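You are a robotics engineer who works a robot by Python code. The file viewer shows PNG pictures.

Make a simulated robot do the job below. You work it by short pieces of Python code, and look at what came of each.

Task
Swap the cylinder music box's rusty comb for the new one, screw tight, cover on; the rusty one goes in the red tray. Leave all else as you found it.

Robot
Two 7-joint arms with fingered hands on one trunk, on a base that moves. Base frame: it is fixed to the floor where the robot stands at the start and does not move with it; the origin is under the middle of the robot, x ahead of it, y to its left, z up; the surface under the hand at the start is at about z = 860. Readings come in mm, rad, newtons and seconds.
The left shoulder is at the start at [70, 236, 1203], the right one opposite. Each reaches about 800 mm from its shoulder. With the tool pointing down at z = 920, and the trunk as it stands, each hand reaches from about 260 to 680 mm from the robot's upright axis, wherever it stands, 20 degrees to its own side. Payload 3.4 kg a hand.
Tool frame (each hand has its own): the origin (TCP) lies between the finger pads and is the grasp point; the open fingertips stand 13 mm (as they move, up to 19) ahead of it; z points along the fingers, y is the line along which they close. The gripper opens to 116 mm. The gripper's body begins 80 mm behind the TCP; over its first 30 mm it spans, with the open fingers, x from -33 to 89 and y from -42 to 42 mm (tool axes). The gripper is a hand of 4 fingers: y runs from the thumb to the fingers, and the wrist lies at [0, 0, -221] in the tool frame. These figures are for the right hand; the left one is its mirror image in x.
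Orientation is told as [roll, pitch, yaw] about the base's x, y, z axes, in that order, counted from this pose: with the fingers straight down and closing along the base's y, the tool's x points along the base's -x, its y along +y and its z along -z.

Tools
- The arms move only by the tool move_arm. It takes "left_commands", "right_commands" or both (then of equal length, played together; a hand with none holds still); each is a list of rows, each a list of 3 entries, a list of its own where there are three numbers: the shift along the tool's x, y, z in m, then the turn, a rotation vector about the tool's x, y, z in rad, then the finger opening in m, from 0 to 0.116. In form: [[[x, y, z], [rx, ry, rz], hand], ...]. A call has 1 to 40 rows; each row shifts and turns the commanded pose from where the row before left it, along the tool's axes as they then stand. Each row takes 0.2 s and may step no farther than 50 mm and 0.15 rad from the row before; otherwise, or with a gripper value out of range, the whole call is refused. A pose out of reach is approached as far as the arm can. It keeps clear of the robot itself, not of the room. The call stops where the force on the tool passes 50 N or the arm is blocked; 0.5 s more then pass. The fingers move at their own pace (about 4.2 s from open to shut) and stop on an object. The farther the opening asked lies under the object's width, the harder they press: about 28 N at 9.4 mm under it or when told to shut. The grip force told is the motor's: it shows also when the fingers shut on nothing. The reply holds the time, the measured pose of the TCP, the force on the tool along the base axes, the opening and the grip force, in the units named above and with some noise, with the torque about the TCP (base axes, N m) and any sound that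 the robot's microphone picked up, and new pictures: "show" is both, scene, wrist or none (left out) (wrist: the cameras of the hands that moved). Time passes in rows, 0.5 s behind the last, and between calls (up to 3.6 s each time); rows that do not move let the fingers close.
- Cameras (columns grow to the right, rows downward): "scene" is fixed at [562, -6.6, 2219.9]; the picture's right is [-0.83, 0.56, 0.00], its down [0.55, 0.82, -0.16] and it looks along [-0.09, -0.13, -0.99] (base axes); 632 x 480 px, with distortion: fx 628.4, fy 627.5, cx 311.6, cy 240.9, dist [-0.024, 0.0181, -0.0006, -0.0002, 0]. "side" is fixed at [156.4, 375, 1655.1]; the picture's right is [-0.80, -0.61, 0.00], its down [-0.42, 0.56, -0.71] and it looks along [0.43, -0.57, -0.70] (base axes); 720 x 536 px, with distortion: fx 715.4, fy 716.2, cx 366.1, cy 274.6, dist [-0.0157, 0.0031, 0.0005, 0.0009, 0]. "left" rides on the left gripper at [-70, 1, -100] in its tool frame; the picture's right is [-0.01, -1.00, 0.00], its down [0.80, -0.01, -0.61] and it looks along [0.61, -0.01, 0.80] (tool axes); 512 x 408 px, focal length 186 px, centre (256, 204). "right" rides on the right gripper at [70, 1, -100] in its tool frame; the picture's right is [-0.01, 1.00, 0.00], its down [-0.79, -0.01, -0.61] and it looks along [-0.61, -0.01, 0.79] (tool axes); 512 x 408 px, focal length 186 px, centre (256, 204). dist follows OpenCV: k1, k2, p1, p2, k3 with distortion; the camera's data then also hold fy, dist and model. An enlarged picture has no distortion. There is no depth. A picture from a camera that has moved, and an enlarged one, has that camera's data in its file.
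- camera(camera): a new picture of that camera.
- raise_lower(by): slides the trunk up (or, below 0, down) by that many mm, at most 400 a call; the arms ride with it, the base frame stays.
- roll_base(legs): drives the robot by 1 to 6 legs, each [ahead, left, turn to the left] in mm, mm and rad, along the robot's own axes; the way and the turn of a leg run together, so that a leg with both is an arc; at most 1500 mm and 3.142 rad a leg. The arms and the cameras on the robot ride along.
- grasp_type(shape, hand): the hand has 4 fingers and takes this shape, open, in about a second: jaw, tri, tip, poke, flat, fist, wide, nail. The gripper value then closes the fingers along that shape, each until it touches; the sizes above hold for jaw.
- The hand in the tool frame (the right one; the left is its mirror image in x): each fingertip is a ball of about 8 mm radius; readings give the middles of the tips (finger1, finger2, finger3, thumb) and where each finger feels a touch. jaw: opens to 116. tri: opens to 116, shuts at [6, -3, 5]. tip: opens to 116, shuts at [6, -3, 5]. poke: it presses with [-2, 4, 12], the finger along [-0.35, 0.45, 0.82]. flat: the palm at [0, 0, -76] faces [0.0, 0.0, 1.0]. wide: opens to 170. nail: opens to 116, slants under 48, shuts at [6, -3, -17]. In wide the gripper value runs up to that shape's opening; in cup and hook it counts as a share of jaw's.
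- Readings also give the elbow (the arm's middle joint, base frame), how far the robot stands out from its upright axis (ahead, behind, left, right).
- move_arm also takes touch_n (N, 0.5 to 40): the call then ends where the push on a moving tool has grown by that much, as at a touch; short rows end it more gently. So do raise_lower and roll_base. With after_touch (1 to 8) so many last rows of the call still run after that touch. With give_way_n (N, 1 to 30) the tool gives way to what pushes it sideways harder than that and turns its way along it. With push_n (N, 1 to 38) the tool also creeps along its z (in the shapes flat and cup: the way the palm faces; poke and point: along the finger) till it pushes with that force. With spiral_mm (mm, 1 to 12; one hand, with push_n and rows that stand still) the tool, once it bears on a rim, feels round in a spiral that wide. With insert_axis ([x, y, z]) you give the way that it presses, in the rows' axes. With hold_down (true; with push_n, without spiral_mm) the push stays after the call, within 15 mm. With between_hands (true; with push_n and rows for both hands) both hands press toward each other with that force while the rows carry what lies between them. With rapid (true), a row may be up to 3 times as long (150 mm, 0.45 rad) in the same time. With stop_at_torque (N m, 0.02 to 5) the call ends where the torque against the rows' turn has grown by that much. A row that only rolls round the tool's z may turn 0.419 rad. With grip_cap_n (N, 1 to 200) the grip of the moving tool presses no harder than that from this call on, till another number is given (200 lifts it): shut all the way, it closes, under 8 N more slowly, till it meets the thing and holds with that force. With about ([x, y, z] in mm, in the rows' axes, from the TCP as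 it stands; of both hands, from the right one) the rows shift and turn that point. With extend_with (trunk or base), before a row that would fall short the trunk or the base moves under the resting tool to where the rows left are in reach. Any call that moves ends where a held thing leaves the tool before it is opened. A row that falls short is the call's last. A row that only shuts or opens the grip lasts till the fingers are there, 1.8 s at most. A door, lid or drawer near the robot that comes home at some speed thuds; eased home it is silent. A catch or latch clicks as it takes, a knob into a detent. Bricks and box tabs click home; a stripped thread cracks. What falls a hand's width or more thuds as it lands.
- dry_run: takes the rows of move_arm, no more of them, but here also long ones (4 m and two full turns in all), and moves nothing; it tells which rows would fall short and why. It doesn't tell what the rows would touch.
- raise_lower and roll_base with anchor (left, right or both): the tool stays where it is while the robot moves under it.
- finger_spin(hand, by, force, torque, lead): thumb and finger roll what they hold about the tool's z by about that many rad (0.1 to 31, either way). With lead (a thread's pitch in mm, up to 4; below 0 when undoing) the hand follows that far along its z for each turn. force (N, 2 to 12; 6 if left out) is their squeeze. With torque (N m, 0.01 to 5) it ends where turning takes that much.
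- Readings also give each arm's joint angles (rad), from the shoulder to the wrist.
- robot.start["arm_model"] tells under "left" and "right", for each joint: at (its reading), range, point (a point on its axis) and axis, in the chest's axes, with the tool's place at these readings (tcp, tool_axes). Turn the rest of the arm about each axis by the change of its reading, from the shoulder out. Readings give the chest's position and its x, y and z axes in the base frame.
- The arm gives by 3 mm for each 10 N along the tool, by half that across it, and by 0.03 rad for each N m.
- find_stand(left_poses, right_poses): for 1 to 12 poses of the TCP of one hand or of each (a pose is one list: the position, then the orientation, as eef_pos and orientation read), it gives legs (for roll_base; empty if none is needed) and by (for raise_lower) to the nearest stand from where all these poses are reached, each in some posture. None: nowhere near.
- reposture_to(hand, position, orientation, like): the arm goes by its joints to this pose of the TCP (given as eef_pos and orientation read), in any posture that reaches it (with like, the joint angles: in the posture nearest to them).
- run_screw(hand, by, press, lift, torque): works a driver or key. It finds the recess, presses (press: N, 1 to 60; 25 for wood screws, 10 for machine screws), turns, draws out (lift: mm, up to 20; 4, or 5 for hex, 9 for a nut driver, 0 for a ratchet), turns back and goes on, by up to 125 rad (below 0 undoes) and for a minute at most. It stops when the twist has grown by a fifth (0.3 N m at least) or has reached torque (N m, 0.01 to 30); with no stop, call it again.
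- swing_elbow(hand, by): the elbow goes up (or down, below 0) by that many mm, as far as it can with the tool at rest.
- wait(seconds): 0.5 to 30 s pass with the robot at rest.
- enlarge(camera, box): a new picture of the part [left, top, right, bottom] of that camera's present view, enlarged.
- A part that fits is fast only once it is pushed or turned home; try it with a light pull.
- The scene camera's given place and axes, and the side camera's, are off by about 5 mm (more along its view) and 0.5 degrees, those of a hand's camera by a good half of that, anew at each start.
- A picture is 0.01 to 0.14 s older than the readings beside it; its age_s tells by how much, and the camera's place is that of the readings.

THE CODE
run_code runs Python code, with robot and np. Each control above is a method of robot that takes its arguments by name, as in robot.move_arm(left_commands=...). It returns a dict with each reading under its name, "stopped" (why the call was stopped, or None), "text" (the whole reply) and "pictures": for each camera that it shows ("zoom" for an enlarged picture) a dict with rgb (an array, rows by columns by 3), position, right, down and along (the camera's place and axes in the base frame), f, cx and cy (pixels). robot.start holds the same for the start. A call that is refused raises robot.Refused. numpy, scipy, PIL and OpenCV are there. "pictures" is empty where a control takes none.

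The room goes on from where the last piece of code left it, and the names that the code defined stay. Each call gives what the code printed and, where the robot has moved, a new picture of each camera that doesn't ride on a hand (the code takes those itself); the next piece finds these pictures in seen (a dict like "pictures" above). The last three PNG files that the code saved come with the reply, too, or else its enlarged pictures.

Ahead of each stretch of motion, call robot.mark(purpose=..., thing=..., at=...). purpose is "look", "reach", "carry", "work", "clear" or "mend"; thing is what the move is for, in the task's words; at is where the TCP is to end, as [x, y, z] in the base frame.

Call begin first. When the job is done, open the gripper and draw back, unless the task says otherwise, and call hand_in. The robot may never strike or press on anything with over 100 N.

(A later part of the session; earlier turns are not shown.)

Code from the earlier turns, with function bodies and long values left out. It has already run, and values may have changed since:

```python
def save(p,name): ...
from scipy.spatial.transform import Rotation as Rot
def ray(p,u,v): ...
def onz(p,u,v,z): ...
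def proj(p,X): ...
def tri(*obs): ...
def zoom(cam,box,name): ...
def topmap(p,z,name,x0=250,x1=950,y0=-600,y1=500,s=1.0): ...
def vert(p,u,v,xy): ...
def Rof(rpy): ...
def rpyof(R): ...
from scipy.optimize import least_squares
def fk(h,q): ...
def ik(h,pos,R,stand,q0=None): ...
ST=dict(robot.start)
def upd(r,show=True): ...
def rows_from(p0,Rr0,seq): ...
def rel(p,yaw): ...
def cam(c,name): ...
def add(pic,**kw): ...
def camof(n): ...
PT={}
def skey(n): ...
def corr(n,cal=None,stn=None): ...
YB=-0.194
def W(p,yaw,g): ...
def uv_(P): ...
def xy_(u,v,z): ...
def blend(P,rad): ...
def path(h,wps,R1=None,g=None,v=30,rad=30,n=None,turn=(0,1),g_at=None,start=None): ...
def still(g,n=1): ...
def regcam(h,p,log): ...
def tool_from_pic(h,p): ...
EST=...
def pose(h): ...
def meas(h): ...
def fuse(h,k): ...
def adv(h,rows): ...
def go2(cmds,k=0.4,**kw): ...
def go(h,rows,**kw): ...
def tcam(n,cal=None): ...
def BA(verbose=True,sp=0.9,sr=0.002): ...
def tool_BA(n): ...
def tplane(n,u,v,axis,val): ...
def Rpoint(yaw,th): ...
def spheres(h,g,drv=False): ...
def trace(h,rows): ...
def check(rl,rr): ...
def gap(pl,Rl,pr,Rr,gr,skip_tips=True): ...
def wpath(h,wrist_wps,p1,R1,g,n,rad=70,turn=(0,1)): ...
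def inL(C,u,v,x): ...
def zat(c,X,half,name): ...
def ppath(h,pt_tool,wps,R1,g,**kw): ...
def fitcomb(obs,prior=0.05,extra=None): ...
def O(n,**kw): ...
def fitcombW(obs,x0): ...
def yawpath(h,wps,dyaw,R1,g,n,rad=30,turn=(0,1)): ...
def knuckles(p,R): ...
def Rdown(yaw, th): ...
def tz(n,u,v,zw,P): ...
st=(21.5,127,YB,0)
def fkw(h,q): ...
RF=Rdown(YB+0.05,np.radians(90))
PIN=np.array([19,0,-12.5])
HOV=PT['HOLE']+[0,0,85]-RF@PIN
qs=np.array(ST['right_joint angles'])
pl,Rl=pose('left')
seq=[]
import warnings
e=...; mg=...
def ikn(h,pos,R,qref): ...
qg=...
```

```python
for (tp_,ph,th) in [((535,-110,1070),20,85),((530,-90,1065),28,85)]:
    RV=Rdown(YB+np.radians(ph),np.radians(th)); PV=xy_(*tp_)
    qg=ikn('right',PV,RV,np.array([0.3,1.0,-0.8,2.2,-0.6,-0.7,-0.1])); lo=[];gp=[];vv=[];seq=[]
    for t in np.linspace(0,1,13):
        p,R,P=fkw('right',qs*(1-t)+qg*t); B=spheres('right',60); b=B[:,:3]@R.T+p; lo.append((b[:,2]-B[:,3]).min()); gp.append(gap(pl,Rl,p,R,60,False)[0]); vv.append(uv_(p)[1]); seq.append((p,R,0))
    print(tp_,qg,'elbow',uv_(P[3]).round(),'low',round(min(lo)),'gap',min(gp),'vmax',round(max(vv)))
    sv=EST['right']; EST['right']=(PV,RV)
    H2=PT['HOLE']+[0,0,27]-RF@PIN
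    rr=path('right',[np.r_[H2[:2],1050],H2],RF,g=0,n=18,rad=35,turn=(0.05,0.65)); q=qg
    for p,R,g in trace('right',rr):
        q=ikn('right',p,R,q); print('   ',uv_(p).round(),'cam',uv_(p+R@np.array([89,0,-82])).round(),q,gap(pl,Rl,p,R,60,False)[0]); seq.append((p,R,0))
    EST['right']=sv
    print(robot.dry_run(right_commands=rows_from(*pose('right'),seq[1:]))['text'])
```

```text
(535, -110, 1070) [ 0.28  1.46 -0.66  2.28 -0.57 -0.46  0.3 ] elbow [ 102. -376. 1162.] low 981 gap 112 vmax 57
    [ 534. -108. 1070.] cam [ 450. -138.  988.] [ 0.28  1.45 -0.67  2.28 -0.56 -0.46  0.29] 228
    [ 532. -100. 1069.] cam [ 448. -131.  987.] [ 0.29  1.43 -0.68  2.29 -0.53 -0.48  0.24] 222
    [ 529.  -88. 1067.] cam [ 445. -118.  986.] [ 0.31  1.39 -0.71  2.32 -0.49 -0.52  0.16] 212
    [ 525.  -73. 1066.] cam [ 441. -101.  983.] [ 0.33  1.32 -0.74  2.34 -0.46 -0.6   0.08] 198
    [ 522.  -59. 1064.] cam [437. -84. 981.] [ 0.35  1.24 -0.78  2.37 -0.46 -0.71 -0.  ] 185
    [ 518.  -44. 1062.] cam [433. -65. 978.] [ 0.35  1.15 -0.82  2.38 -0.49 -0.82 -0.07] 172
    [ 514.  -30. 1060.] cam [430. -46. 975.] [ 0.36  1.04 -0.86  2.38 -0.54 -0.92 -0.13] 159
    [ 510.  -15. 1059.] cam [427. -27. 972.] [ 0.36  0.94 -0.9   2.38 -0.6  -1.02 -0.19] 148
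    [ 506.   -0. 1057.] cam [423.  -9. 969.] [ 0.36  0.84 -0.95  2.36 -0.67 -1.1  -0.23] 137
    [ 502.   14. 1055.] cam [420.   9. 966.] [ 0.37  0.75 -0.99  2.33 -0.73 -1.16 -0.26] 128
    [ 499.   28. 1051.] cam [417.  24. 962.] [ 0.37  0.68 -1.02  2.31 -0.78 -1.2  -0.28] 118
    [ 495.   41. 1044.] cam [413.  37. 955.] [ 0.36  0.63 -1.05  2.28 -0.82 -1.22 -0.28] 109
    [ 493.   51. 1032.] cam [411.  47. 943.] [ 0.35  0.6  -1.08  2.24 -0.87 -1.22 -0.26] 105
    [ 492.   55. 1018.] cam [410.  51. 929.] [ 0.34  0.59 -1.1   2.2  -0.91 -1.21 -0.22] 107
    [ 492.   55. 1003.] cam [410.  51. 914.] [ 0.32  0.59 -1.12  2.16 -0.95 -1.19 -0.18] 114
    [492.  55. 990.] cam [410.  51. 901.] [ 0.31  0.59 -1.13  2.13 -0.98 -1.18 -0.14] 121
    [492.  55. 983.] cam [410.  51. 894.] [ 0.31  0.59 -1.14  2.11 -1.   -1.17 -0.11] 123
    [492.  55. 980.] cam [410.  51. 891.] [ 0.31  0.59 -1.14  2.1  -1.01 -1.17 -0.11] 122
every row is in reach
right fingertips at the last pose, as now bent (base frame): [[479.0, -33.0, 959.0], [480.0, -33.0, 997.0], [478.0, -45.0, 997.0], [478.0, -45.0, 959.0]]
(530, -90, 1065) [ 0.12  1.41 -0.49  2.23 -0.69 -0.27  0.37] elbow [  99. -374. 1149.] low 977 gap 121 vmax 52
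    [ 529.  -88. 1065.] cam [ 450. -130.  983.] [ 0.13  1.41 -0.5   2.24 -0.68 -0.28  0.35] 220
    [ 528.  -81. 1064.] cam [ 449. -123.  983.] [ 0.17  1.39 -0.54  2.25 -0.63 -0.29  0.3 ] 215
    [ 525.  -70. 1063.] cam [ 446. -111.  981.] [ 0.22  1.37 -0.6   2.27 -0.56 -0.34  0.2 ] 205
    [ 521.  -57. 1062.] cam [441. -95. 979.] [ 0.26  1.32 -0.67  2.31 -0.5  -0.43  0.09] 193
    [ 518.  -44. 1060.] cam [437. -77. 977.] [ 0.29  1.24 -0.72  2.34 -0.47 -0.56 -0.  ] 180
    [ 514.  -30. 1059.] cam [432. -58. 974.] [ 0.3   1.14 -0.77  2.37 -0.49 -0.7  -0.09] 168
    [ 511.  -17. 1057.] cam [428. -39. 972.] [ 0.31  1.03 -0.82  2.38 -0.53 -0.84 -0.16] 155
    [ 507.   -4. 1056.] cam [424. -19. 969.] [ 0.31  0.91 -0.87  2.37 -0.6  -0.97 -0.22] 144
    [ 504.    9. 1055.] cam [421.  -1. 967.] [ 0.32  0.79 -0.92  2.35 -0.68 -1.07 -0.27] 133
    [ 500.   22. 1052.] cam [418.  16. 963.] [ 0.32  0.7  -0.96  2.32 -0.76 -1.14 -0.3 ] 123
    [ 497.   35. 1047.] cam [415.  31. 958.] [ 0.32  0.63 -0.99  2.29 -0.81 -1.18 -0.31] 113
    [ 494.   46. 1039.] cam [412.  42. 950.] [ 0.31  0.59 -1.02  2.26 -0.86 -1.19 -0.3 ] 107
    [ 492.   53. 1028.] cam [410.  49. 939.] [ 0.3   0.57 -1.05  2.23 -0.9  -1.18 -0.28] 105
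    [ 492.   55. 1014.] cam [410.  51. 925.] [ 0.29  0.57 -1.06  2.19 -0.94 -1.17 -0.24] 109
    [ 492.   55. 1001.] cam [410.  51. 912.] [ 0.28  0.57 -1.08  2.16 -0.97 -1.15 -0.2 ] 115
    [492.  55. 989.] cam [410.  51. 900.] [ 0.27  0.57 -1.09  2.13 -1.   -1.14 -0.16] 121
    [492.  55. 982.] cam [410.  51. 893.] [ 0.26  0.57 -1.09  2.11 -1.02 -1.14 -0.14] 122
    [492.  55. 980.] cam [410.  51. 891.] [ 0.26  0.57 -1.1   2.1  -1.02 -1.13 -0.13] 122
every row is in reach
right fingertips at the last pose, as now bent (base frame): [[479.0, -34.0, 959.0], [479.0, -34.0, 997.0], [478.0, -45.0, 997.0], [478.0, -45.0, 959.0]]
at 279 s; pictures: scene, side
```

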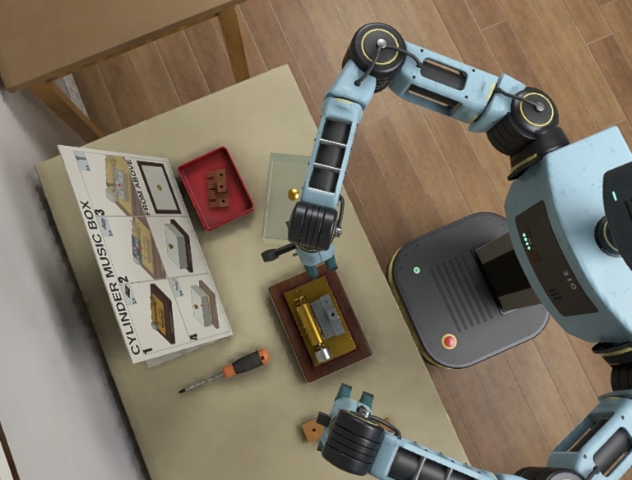

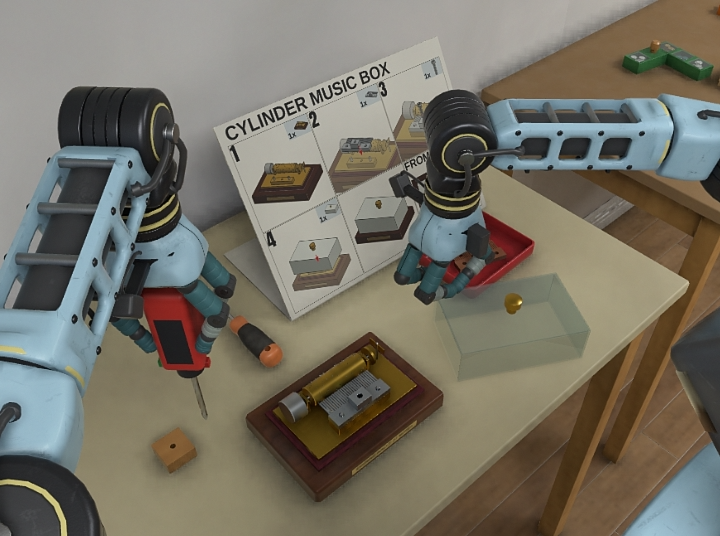

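```python
RV=Rdown(YB+np.radians(20),np.radians(85)); PV=xy_(535,-95,1070)
qg=ikn('right',PV,RV,np.array([0.3,1.0,-0.8,2.2,-0.6,-0.7,-0.1])); print(qg)
robot.mark(purpose="carry",thing="comb screw",at=list(map(float,PT['HOLE']+[0,0,10]-RF@PIN)))
r=upd(robot.reposture_to(hand='right',position=list(map(float,PV)),orientation=list(map(float,rpyof(RV))),like=list(map(float,qg))))
EST['right']=(PV,RV); fuse('right',0.7); print(r['right_joint angles'],r['right_fingertips'])
zoom('right',[186,130,326,242],'ly_r58')
rr=path('right',[np.r_[H2[:2],1050],H2],RF,g=0,n=18,rad=35,turn=(0.05,0.65)); print(robot.dry_run(right_commands=rr)['text'])
```

```text
[ 0.29  1.39 -0.66  2.29 -0.48 -0.48  0.17]
Traceback (most recent call last):
  File "code106", line 5, in <module>
    r=upd(robot.reposture_to(hand='right',position=list(map(float,PV)),orientation=list(map(float,rpyof(RV))),like=list(map(float,qg))))
          ~~~~~~~~~~~~~~~~~~^^^^^^^^^^^^^^^^^^^^^^^^^^^^^^^^^^^^^^^^^^^^^^^^^^^^^^^^^^^^^^^^^^^^^^^^^^^^^^^^^^^^^^^^^^^^^^^^^^^^^^^^^^^
Refused: it found no way there; nothing moved
at 279 s; pictures: scene, side
```

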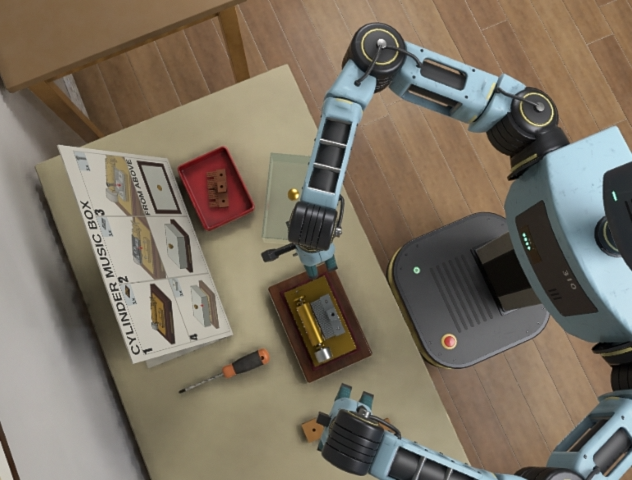

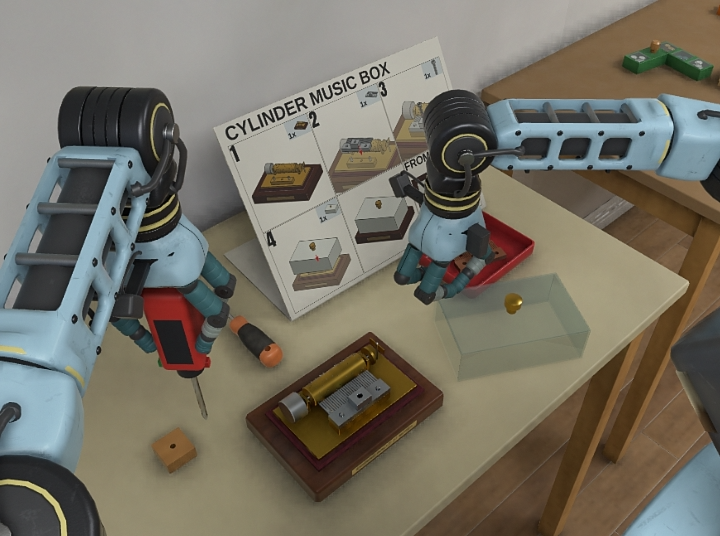

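```python
def jrows(h,qa,qb,n,g,t0=0,t1=1,ease=(2,2)):
    p0,Ra=pose(h); pa,Rqa,_=fkw(h,qa); dp=p0-pa; dR=Ra@Rot.from_matrix(Rqa).as_matrix().T
    k=np.arange(n)+0.5; w=np.minimum(1,np.minimum(k/ease[0],(n-k)/ease[1])); fr=np.cumsum(w)/w.sum(); seq=[]
    for t in t0+(t1-t0)*fr:
        p,R,_=fkw(h,qa*(1-t)+qb*t); seq.append((p+dp,dR@Rot.from_matrix(R).as_matrix(),g))
    return rows_from(p0,Ra,seq)
PV=xy_(535,-110,1070); qg=ikn('right',PV,RV,np.array([0.3,1.0,-0.8,2.2,-0.6,-0.7,-0.1]))
rr=jrows('right',qs,qg,16,0,t1=0.6)
print(max(np.linalg.norm(r[1]) for r in rr),robot.dry_run(right_commands=rr)['text'])
r=go('right',rr,k=0.6); print(r['right_joint angles'],qs*0.4+qg*0.6)
zoom('right',[186,130,326,242],'ly_r58')
```

```text
0.13405037152290947 every row is in reach
right fingertips at the last pose, as now bent (base frame): [[489.0, -83.0, 1058.0], [474.0, -63.0, 1087.0], [483.0, -68.0, 1094.0], [497.0, -88.0, 1066.0]]
t 283.8 stopped: None [] {'right_touch': [[18.1, 2.3, -11.0], None, None, [18.7, -1.8, -9.9]], 'left_touch': [[-19.0, 20.8, 4.9], [17.3, 20.3, 3.5], [15.1, -22.3, 4.1], [-19.0, -20.7, 3.8]], "right joints allow a turn about the tool's z of": [4.538, -3.142]}
  left [578.9, 119.8, 1135.6] [0.03, 0.0, 2.171] F [0.3, -0.6, -3.4] T [0.03, 0.01, 0.0] w 37.5 g 28.0
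  right [496.6, -62.1, 1070.1] [-1.202, -0.856, 2.198] F [-0.1, -0.6, 0.4] T [-0.03, -0.04, 0.01] w 0.0 g 6.6
  est right [ 495.33  -61.75 1072.05] [-1203.2  -856.   2199.7] resid [ 4.42 -1.64 -3.31] [-0.7  3.2 -1.1]
  tips [[19.1, 5.6, -18.2], [-20.3, 6.1, -18.4], [-19.9, -6.0, -17.5], [19.6, -5.5, -17.5]]
[1.129, 1.251, -1.34, 2.082, -0.698, 0.311, -0.244] [ 0.88  1.22 -1.06  2.08 -0.91  0.37 -0.07]
at 284 s; pictures: scene, side, ly_r58.png
```

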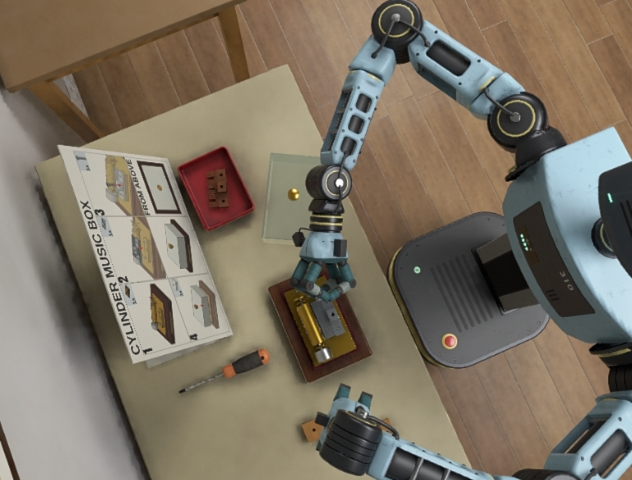

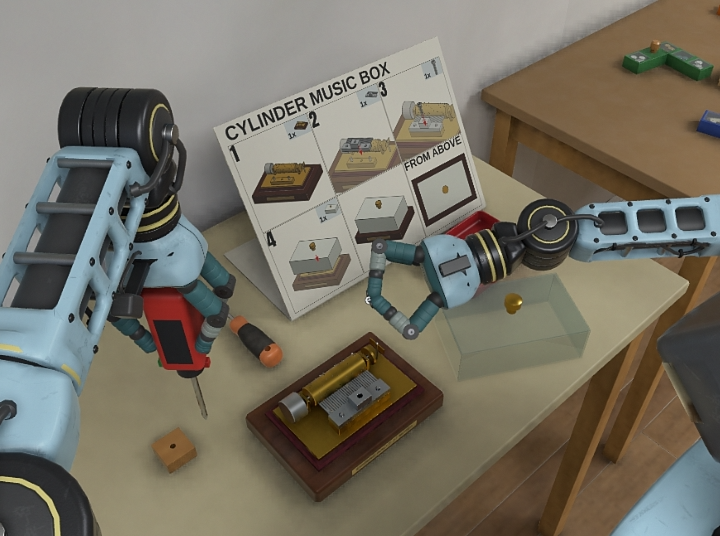

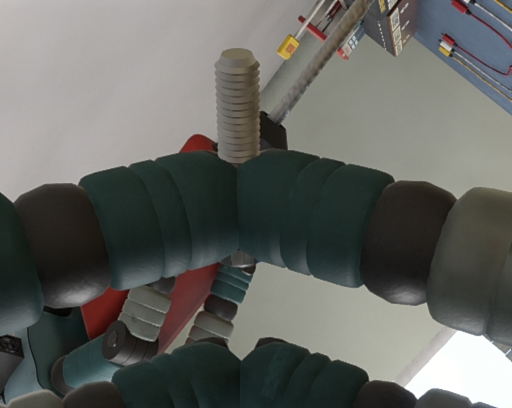

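```python
st=(24,127,YB,0)
qa=np.array(ST['right_joint angles']); qb=qa.copy(); qb[5]=-0.45; qb[1]-=0.1; qb[6]-=0.05
rr=jrows('right',qa,qb,9,0)
for p,R,g in trace('right',rr): print(uv_(p).round(),uv_(R[:,0]),uv_(R[:,2]))
print(max(np.linalg.norm(r[1]) for r in rr),robot.dry_run(right_commands=rr)['text'])
r=go('right',rr,k=0.6); print(r['right_joint angles'])
H1=H2+[0,0,62]
rr=wpath('right',[xy_(325,-40,1075)],H1,RF,0,16,rad=80)
q=np.array(ST['right_joint angles']); pl,Rl=pose('left')
for p,R,g in trace('right',rr):
    q=ikn('right',p,R,q); B=spheres('right',60); b=B[:,:3]@R.T+p; print('   ',uv_(p).round(),'cam',uv_(p+R@np.array([89,0,-82])).round(),(b[:,2]-B[:,3]).min().round(),q,gap(pl,Rl,p,R,60,False)[0])
print(robot.dry_run(right_commands=rr)['text'])
```

```text
[ 503.   35. 1075.] [ 0.48 -0.45 -0.75] [ 0.46  0.86 -0.22]
[ 516.   33. 1083.] [ 0.48 -0.46 -0.75] [ 0.52  0.84 -0.18]
[ 533.   29. 1095.] [ 0.47 -0.47 -0.74] [ 0.59  0.8  -0.13]
[ 549.   23. 1106.] [ 0.47 -0.49 -0.74] [ 0.66  0.75 -0.08]
[ 563.   15. 1118.] [ 0.46 -0.5  -0.73] [ 0.72  0.69 -0.02]
[ 575.    6. 1130.] [ 0.45 -0.51 -0.73] [0.78 0.63 0.03]
[ 586.   -5. 1141.] [ 0.43 -0.53 -0.73] [0.82 0.56 0.08]
[ 593.  -13. 1150.] [ 0.42 -0.54 -0.73] [0.86 0.5  0.12]
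[ 596.  -16. 1153.] [ 0.41 -0.54 -0.73] [0.86 0.49 0.13]
0.09980696527938986 every row is in reach
right fingertips at the last pose, as now bent (base frame): [[570.0, -144.0, 1132.0], [559.0, -121.0, 1160.0], [561.0, -129.0, 1168.0], [572.0, -152.0, 1140.0]]
t 286.2 stopped: None [] {'right_touch': [[19.7, 2.6, -10.7], None, None, [19.3, -1.7, -10.4]], 'left_touch': [[-19.0, 21.2, 3.8], [17.2, 19.6, 4.0], [14.6, -22.1, 3.6], [-18.9, -20.9, 3.7]], "right joints allow a turn about the tool's z of": [5.934, -3.316]}
  left [578.9, 119.9, 1135.6] [0.03, 0.0, 2.171] F [-0.8, -0.3, -4.0] T [0.04, 0.0, 0.0] w 37.5 g 27.9
  right [582.6, -129.4, 1152.5] [-1.767, -0.827, 2.038] F [0.9, -0.3, -0.9] T [-0.01, -0.01, 0.0] w 0.0 g 6.0
  est right [ 582.07 -130.32 1152.85] [-1767.4  -826.5  2036.4] resid [1.37 1.06 0.42] [3.7 1.2 5. ]
  tips [[19.1, 5.6, -18.2], [-20.3, 6.1, -18.4], [-19.9, -6.0, -17.5], [19.6, -5.5, -17.5]]
[1.152, 1.154, -1.36, 2.087, -0.696, -0.457, -0.286]
    [ 594.  -14. 1152.] cam [ 561. -101. 1075.] 1061.0 [ 1.14  1.15 -1.36  2.07 -0.71 -0.45 -0.27] 139
    [ 589.   -9. 1148.] cam [ 555.  -96. 1072.] 1058.0 [ 1.14  1.14 -1.37  2.09 -0.7  -0.48 -0.29] 134
    [ 581.   -2. 1143.] cam [ 545.  -87. 1065.] 1051.0 [ 1.12  1.14 -1.38  2.13 -0.69 -0.54 -0.3 ] 127
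    [ 573.    4. 1136.] cam [ 533.  -77. 1056.] 1042.0 [ 1.1   1.12 -1.39  2.16 -0.67 -0.61 -0.31] 121
    [ 565.    8. 1129.] cam [ 521.  -67. 1046.] 1033.0 [ 1.07  1.1  -1.39  2.2  -0.66 -0.7  -0.3 ] 116
    [ 559.   11. 1122.] cam [ 509.  -57. 1035.] 1023.0 [ 1.04  1.08 -1.4   2.22 -0.64 -0.79 -0.28] 113
    [ 552.   13. 1114.] cam [ 497.  -46. 1024.] 1013.0 [ 1.    1.04 -1.39  2.25 -0.63 -0.89 -0.25] 111
    [ 546.   14. 1104.] cam [ 484.  -35. 1013.] 1002.0 [ 0.96  1.01 -1.39  2.27 -0.63 -0.99 -0.22] 110
    [ 538.   16. 1094.] cam [ 472.  -24. 1001.] 992.0 [ 0.92  0.97 -1.39  2.28 -0.63 -1.08 -0.18] 110
    [ 531.   18. 1083.] cam [459. -11. 991.] 982.0 [ 0.88  0.92 -1.39  2.29 -0.63 -1.17 -0.15] 111
    [ 523.   23. 1073.] cam [447.   2. 980.] 972.0 [ 0.85  0.87 -1.39  2.29 -0.64 -1.25 -0.12] 112
    [ 514.   29. 1062.] cam [435.  16. 971.] 964.0 [ 0.81  0.82 -1.39  2.29 -0.66 -1.32 -0.09] 112
    [ 505.   37. 1053.] cam [424.  30. 963.] 956.0 [ 0.78  0.77 -1.41  2.28 -0.68 -1.38 -0.08] 107
    [ 498.   46. 1046.] cam [416.  42. 957.] 950.0 [ 0.76  0.72 -1.42  2.28 -0.7  -1.42 -0.08] 103
    [ 493.   53. 1043.] cam [411.  49. 954.] 947.0 [ 0.75  0.7  -1.43  2.27 -0.72 -1.45 -0.08] 101
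    [ 492.   55. 1042.] cam [410.  51. 953.] 946.0 [ 0.75  0.69 -1.43  2.27 -0.73 -1.45 -0.08] 100
every row is in reach
right fingertips at the last pose, as now bent (base frame): [[476.0, -33.0, 1023.0], [476.0, -33.0, 1061.0], [475.0, -45.0, 1061.0], [475.0, -44.0, 1023.0]]
at 286 s; pictures: scene, side
```

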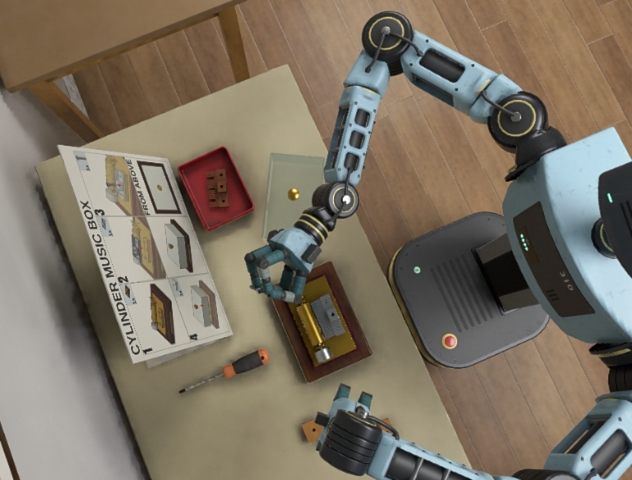

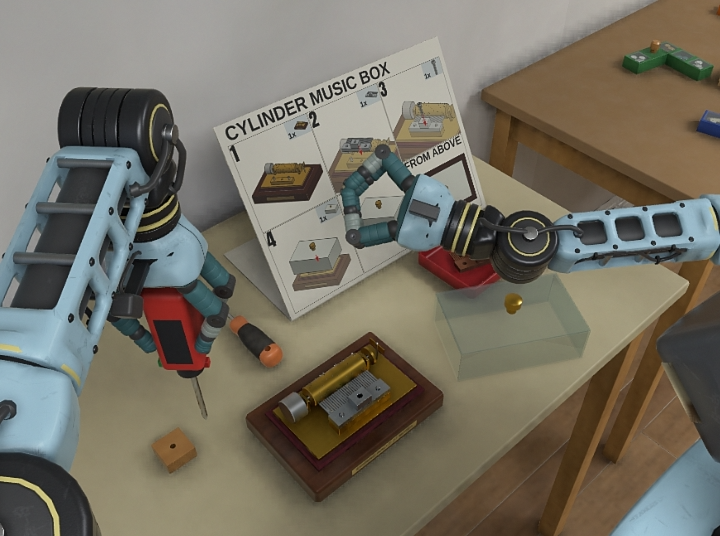

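```python
print(np.round(np.array([r[0]+r[1]+[r[2]] for r in rr]),3))
print(H1,H2,RF)
```

```text
[[-0.    0.   -0.    0.    0.    0.    0.  ]
 [-0.    0.01 -0.    0.    0.    0.01  0.  ]
 [-0.    0.01 -0.    0.01  0.01  0.02  0.  ]
 [-0.    0.01 -0.01  0.02  0.02  0.04  0.  ]
 [ 0.    0.01 -0.01  0.03  0.02  0.06  0.  ]
 [ 0.    0.01 -0.01  0.04  0.03  0.07  0.  ]
 [ 0.01  0.01 -0.01  0.04  0.03  0.07  0.  ]
 [ 0.01  0.01 -0.01  0.04  0.03  0.08  0.  ]
 [ 0.01  0.01 -0.01  0.04  0.03  0.08  0.  ]
 [ 0.01  0.01 -0.01  0.04  0.03  0.07  0.  ]
 [ 0.01  0.01 -0.01  0.04  0.03  0.07  0.  ]
 [ 0.01  0.01 -0.01  0.03  0.02  0.06  0.  ]
 [ 0.01  0.01 -0.01  0.02  0.02  0.04  0.  ]
 [ 0.01  0.01 -0.01  0.01  0.01  0.02  0.  ]
 [ 0.    0.01 -0.    0.    0.    0.01  0.  ]
 [ 0.    0.   -0.    0.    0.    0.    0.  ]]
[ 492.93  -40.72 1041.97] [492.93 -40.72 979.97] [[-0.    0.14  0.99]
 [ 0.    0.99 -0.14]
 [-1.    0.   -0.  ]]
at 286 s; pictures: none, as the robot has not moved
```

```python
print({k:v for k,v in ST.items() if k not in('pictures','text')})
cam('side','a_s59'); cam('scene','a_t59'); zoom('right',[186,130,326,242],'scr_r59')
```

```text
{'stopped': None, 't': 286.2, 'left_eef_pos': [578.9, 119.9, 1135.6], 'left_orientation': [0.03, 0.0, 2.171], 'left_ft_force': [-0.8, -0.3, -4.0], 'left_torque': [0.04, 0.0, 0.0], 'left_gripper_width': 37.5, 'left_grasp_force': 27.9, 'left_shape': 'jaw', 'left_fingertips': [[-18.6, 26.5, 4.5], [19.2, 23.5, 4.6], [18.9, -24.9, 3.9], [-18.5, -24.9, 2.9]], 'left_joint angles': [1.897, 0.353, -1.585, 1.152, -1.3, 1.78, 1.623], 'left_elbow': [401.2, 359.1, 1286.3], 'right_eef_pos': [582.6, -129.4, 1152.5], 'right_orientation': [-1.767, -0.827, 2.038], 'right_ft_force': [0.9, -0.3, -0.9], 'right_torque': [-0.01, -0.01, 0.0], 'right_gripper_width':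 0.0, 'right_grasp_force': 6.0, 'right_shape': 'nail', 'right_fingertips': [[19.1, 5.6, -18.2], [-20.3, 6.1, -18.4], [-19.9, -6.0, -17.5], [19.6, -5.5, -17.5]], 'right_joint angles': [1.152, 1.154, -1.36, 2.087, -0.696, -0.457, -0.286], 'right_elbow': [127.4, -376.6, 1155.3], 'trunk travel left (down, up)': [-710.0, 230.0], 'robot x, y, heading': [23.8, 126.8, -0.192], 'stands out': [608.0, 263.0, 368.0, 543.0], 'chest position': [30.1, 123.7, 1202.2], 'chest axes': [[0.981, -0.1938, -0.0034], [0.1938, 0.981, 0.0007], [0.0032, -0.0013, 1.0]], 'arm_model': {'left': {'at': [1.58336, 0.63844, -1.37026, 1.49138, -1.5783, 1.77814, -0.71733], 'range': [[-1.15192, 2.96706], [-0.40143, 2.56563], [-2.56563, 2.56563], [0.03491, 2.51327], [-2.86234, 2.86234], [-2.00713, 2.00713], [-3.00197, 3.00197]], 'point': [[66.9, 169.3, 0.2], [66.9, 236.2, 0.2], [132.8, 285.1, 1.2], [303.2, 376.7, 9.5], [387.2, 323.9, 29.6], [519.9, 171.8, 72.6], [520.1, 171.8, 17.6]], 'axis': [[0.0, -1.0, 0.0001], [-0.0151, 0.0001, 0.9999], [-0.803, -0.5959, -0.012], [0.1335, -0.1601, -0.978], [-0.6428, 0.7371, -0.2084], [0.7533, 0.6577, 0.0029], [-0.0039, 0.0001, 1.0]], 'slides': [False, False, False, False, False, False, False], 'tcp': [520.7, 171.7, -148.8], 'tool_axes': [[-1.0, -0.0004, -0.0039], [-0.0004, 1.0, -0.0001], [0.0039, -0.0001, -1.0]]}, 'right': {'at': [-0.20665, 2.43945, 0.54384, 2.17835, -0.74665, 1.26222, 2.38464], 'range': [[-1.15192, 2.96706], [-0.40143, 2.56563], [-2.56563, 2.56563], [0.03491, 2.51327], [-2.86234, 2.86234], [-2.00713, 2.00713], [-3.00197, 3.00197]], 'point': [[66.9, -169.0, 0.3], [66.9, -235.9, 0.3], [79.6, -288.9, 61.6], [135.2, -401.2, 209.2], [217.3, -342.7, 200.1], [352.5, -199.7, 138.1], [352.7, -199.6, 83.1]], 'axis': [[0.0, -1.0, 0.0001], [-0.9793, 0.0, 0.2026], [0.1547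, -0.6458, 0.7477], [-0.3947, 0.6534, 0.646], [0.6553, 0.693, -0.3005], [-0.7271, 0.6865, -0.0024], [0.0041, 0.0007, -1.0]], 'slides': [False, False, False, False, False, False, False], 'tcp': [353.4, -199.5, -83.3], 'tool_axes': [[-1.0, -0.0002, -0.0041], [-0.0002, 1.0, 0.0007], [0.0041, 0.0007, -1.0]]}}, "right joints allow a turn about the tool's z of": [5.934, -3.316], 'left_mean force': [-0.03, -0.09, -3.04], 'right_mean force': [-0.37, 0.38, 3.07], 'right_touch': [[19.7, 2.6, -10.7], None, None, [19.3, -1.7, -10.4]], 'right hand out of reach, approached as far as the arm can': 'row 15 (row 15: joint 4 at its end (1 is at the shoulder); short by 12.0 mm and 0.0 rad)', 'stopped in row 16 (right hand)': 'the held thing left the tool; the commanded pose is now the measured one', "left joints allow a turn about the tool's z of": [4.538, -1.396], 'left_touch': [[-19.0, 21.2, 3.8], [17.2, 19.6, 4.0], [14.6, -22.1, 3.6], [-18.9, -20.9, 3.7]], 'heard': 'thud', 'turned': 0.0, 'stopped in row 11 (right hand)': "the force on the tool changed by as much as was asked; the commanded pose now lies on the row's line, as far along as the tool got", 'stopped in row 15 (right hand)': "the force on the tool changed by as much as was asked; the commanded pose now lies on the row's line, as far along as the tool got", 'stopped in row 8 (right hand)': 'the held thing left the tool; the commanded pose is now the measured one', 'stopped in row 9 (right hand)': "the force on the tool changed by as much as was asked; the commanded pose now lies on the row's line, as far along as the tool got", 'stopped in row 6 (right hand)': "the force on the tool changed by as much as was asked; the commanded pose now lies on the row's line, as far along as the tool got", 'stopped in row 5 (right hand)': "the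 force on the tool changed by as much as was asked; the commanded pose now lies on the row's line, as far along as the tool got"}
at 286 s; pictures: a_s59.png, a_t59.png, scr_r59.png
```

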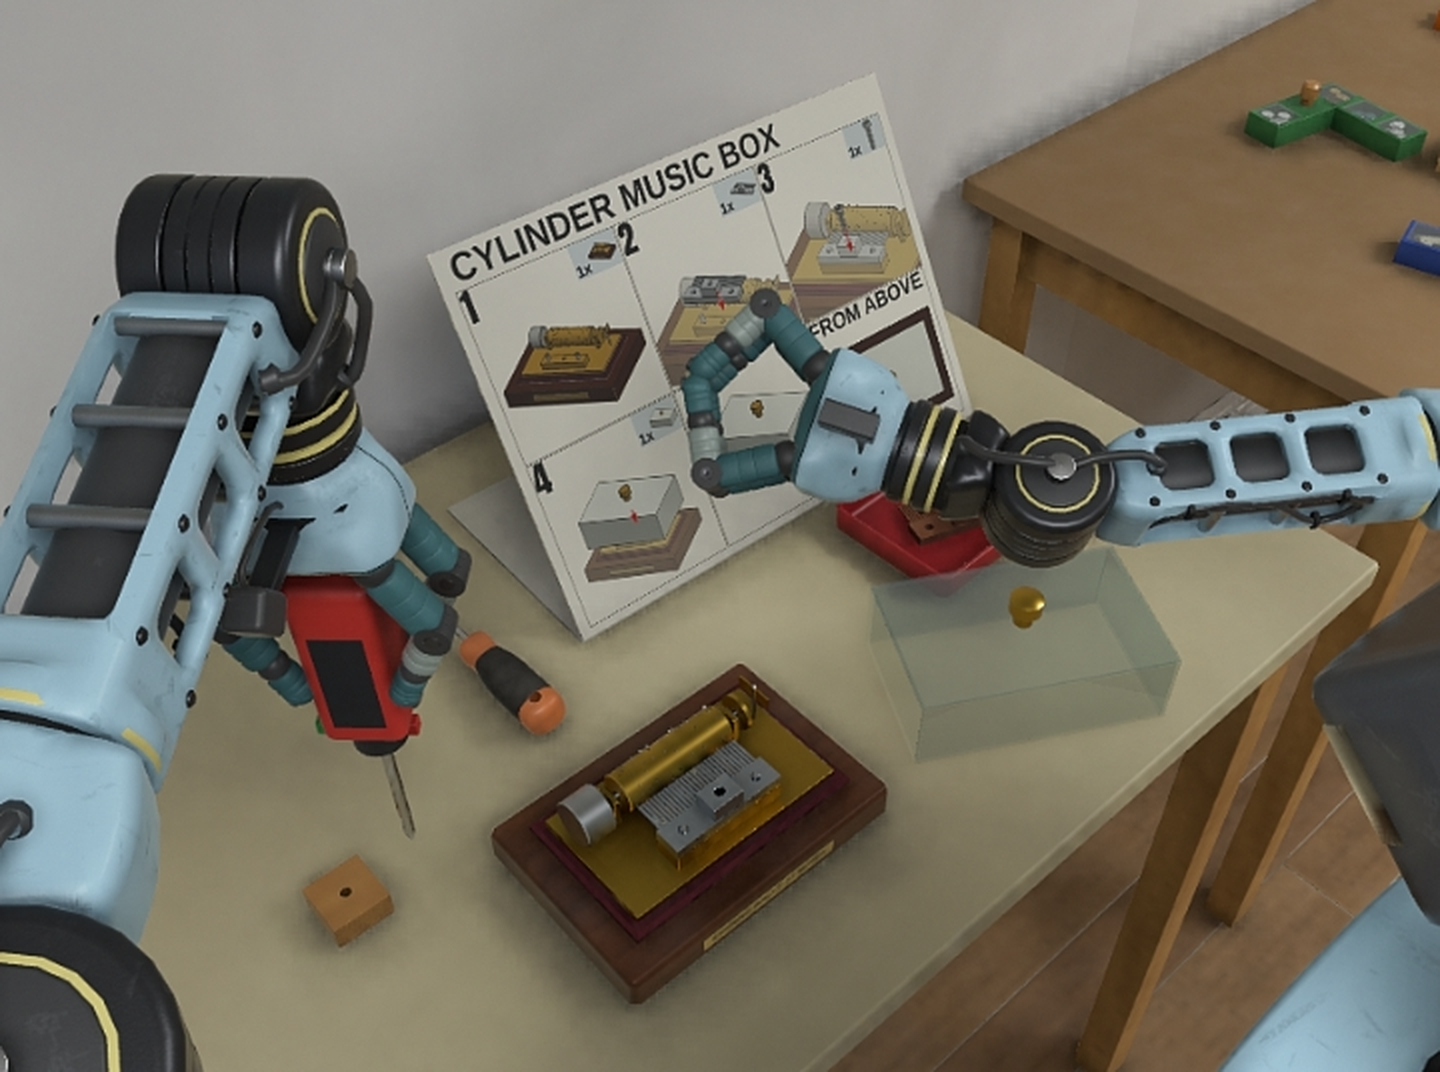

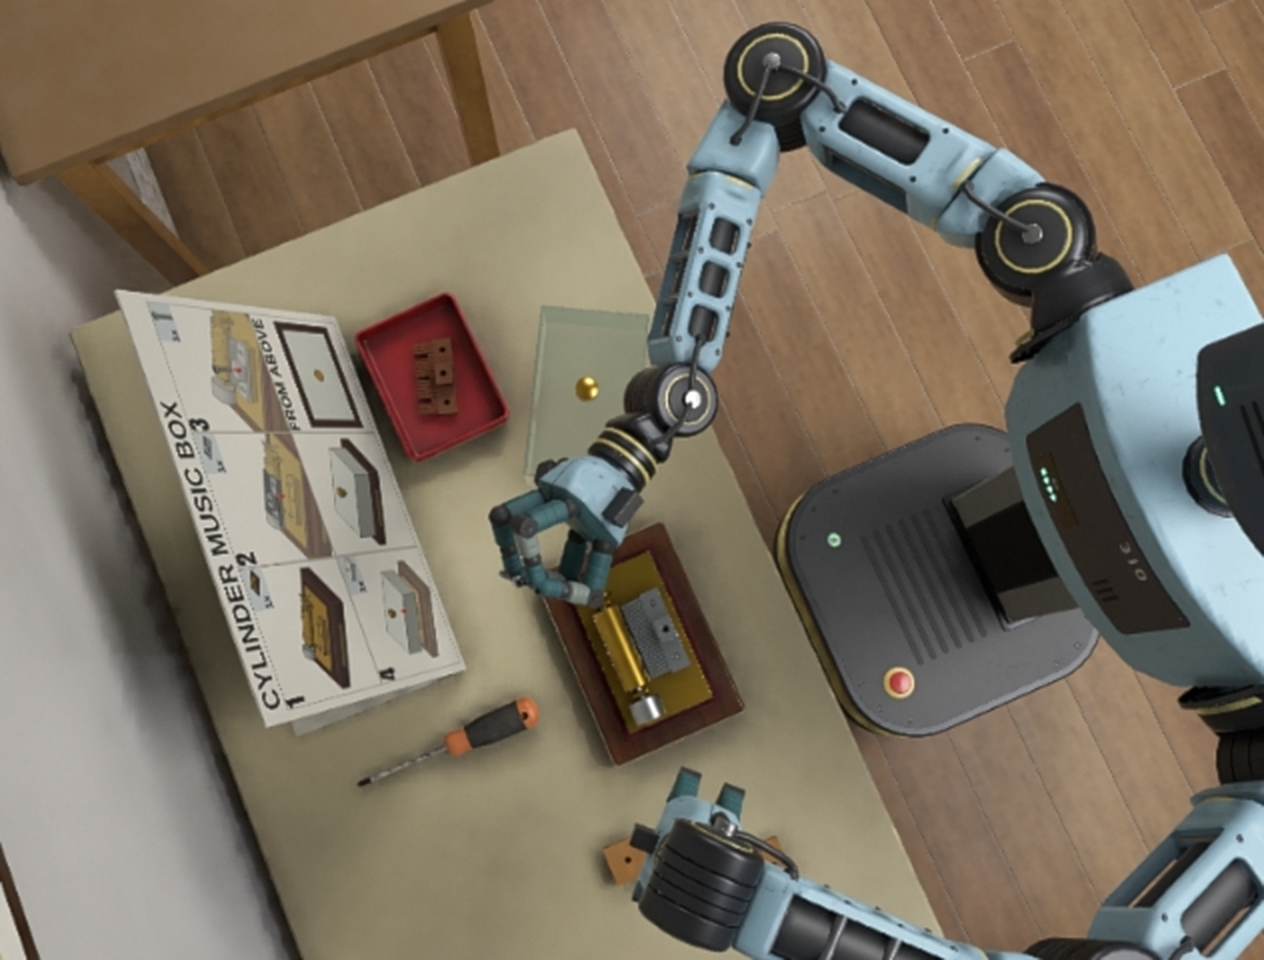

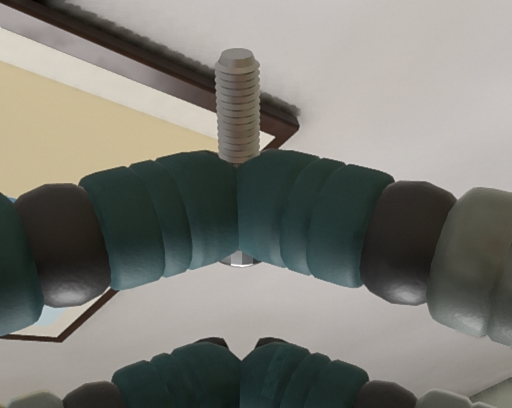

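```python
robot.mark(purpose='carry',thing='screw',at=[float(x) for x in H2+[0,0,-17]])
r=go('right',rr)
fuse('left',0.6)
print(ST['right_joint angles'],ST['right_elbow'],ST['right_touch'])
cam('side','a_s60'); cam('right','a_r60'); zoom('right',[186,130,326,242],'scr_r60')
```

```text
t 290.7 stopped: None [] {'right_touch': [[19.0, 2.3, -9.9], None, None, [19.0, -2.6, -9.4]], 'left_touch': [[-18.9, 20.8, 3.9], [16.9, 19.9, 3.7], [15.2, -22.3, 4.5], [-18.6, -21.0, 4.0]], "right joints allow a turn about the tool's z of": [4.014, -4.014]}
  left [578.7, 119.9, 1135.0] [0.03, 0.0, 2.171] F [-0.5, 0.0, -2.5] T [-0.01, -0.03, 0.01] w 37.5 g 27.6
  right [494.3, -41.5, 1043.6] [-1.688, -1.568, 1.538] F [-1.1, 0.9, 0.1] T [0.01, 0.01, -0.04] w 0.0 g 6.4
  est right [ 493.33  -41.08 1042.74] [-1452.9 -1569.6  1306.9] resid [ 1.   -0.9   1.93] [-2.9  0.8 -5.1]
  tips [[19.1, 5.6, -18.2], [-20.3, 6.1, -18.4], [-19.9, -6.0, -17.5], [19.6, -5.5, -17.5]]
  est left [ 577.59  119.28 1135.84] [  29.2    1.7 2170.6] resid [ 3.22 -0.49 -1.28] [0.5 2.1 1.2]
[0.721, 0.675, -1.414, 2.272, -0.745, -1.456, -0.108] [170.4, -295.9, 1035.9] [[19.0, 2.3, -9.9], None, None, [19.0, -2.6, -9.4]]
at 291 s; pictures: scene, side, a_s60.png, a_r60.png, scr_r60.png
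```

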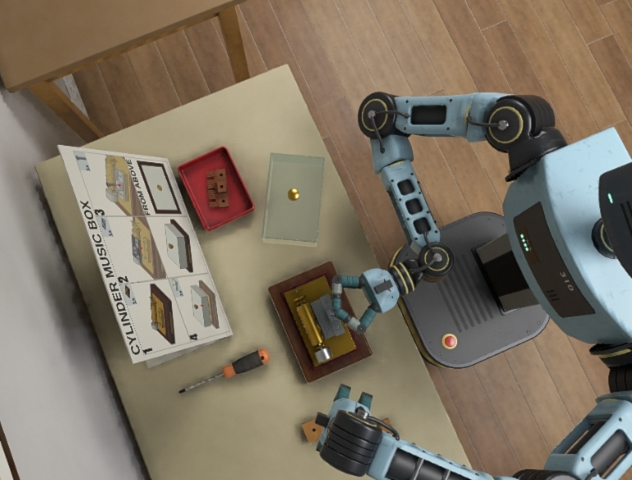

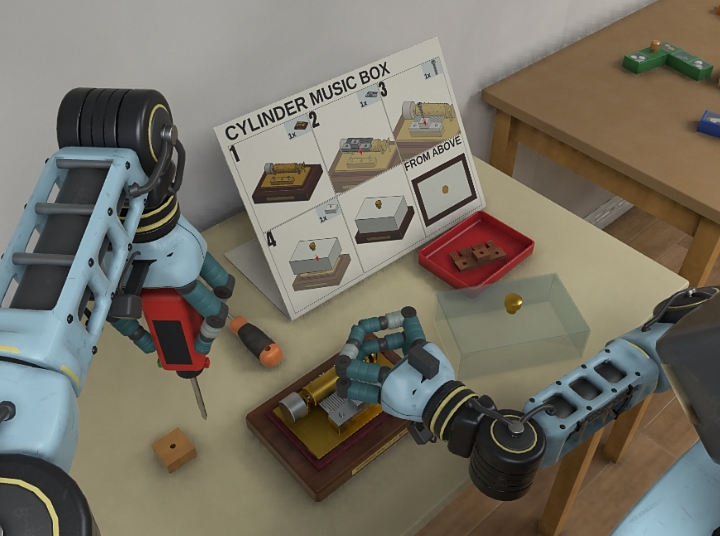

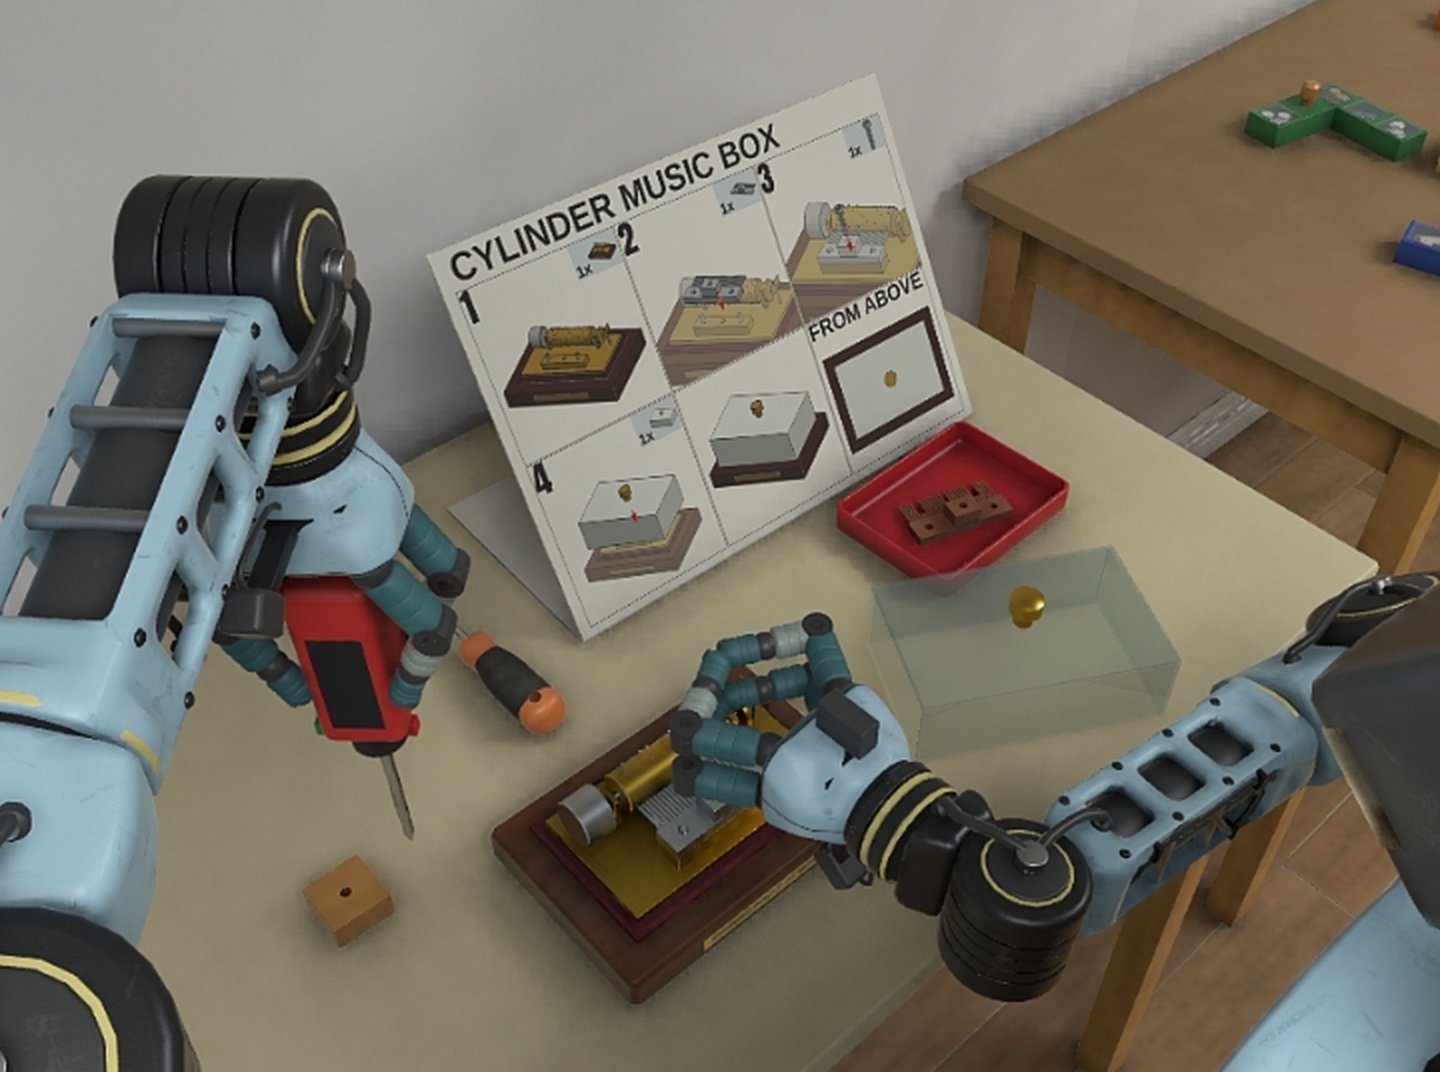

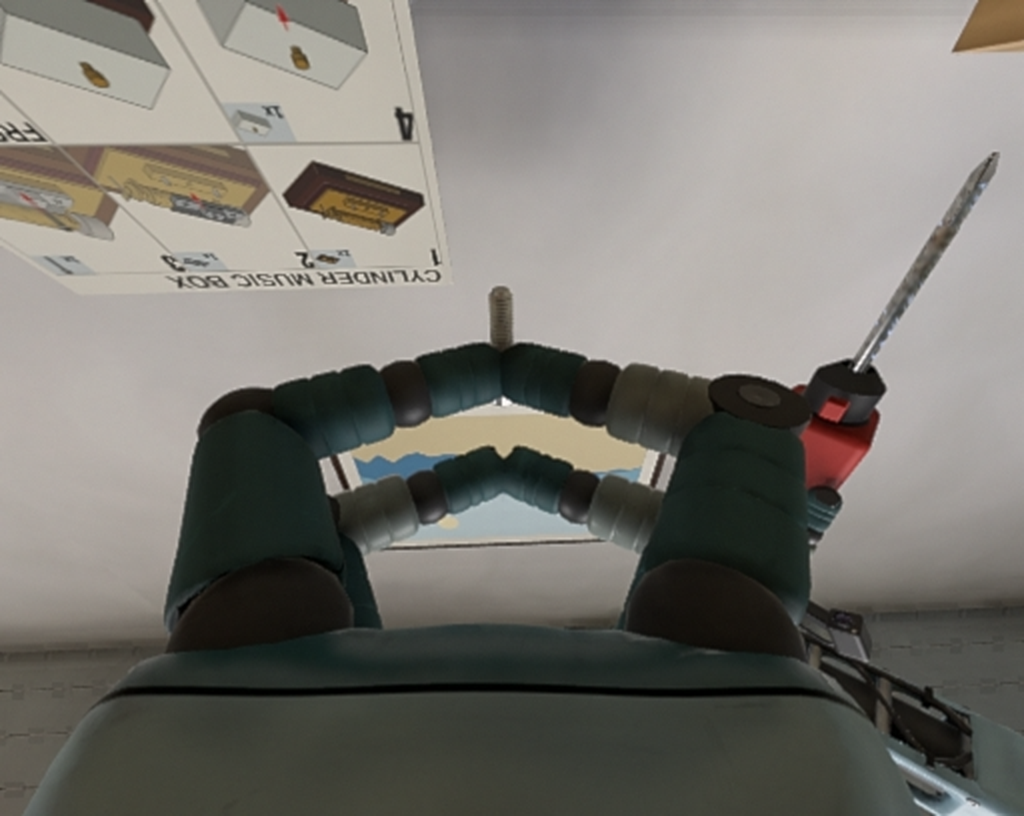

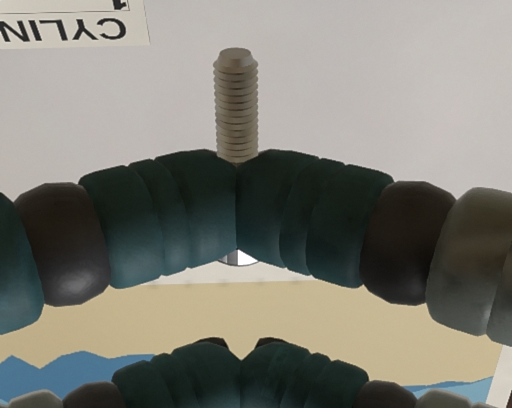

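```python
rows=path('right',[H2],RF,g=0,v=12)
print(len(rows), robot.dry_run(right_commands=rows)['text'][:300])
r=go('right',rows,touch_n=6)
print(ST['right_joint angles'],ST['right_elbow'],ST['right_touch'])
zoom('side',[300,285,420,375],'ins_s61'); zat('left',PT['HOLE']+[0,0,10],42,'ins_l61'); cam('right','a_r61')
```

```text
9 every row is in reach
right fingertips at the last pose, as now bent (base frame): [[476.0, -33.0, 960.0], [476.0, -32.0, 998.0], [474.0, -44.0, 998.0], [474.0, -43.0, 960.0]]
t 293.9 stopped: None [] {'right_touch': [[19.1, 1.9, -9.5], None, None, [19.6, -1.2, -10.8]], 'left_touch': [[-19.2, 20.4, 4.7], [17.4, 19.6, 4.1], [14.2, -21.6, 4.2], [-19.2, -20.8, 4.3]], "right joints allow a turn about the tool's z of": [3.491, -3.84]}
  left [578.7, 119.9, 1135.0] [0.03, 0.0, 2.171] F [0.4, -0.2, -2.8] T [-0.05, 0.02, 0.01] w 37.5 g 28.1
  right [492.3, -42.3, 980.2] [-1.839, -1.566, 1.691] F [0.4, -0.3, -0.2] T [0.02, 0.01, 0.0] w 0.0 g 5.6
  est right [492.92 -41.36 979.73] [-1875.5 -1569.1  1730. ] resid [-0.02 -1.6  -0.61] [-4.2 -0.7 -3.8]
  tips [[19.1, 5.6, -18.2], [-20.3, 6.1, -18.4], [-19.9, -6.0, -17.5], [19.6, -5.5, -17.5]]
[0.632, 0.66, -1.48, 2.112, -0.897, -1.393, 0.045] [156.6, -287.5, 1016.7] [[19.1, 1.9, -9.5], None, None, [19.6, -1.2, -10.8]]
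at 294 s; pictures: scene, side, ins_s61.png, ins_l61.png, a_r61.png
```

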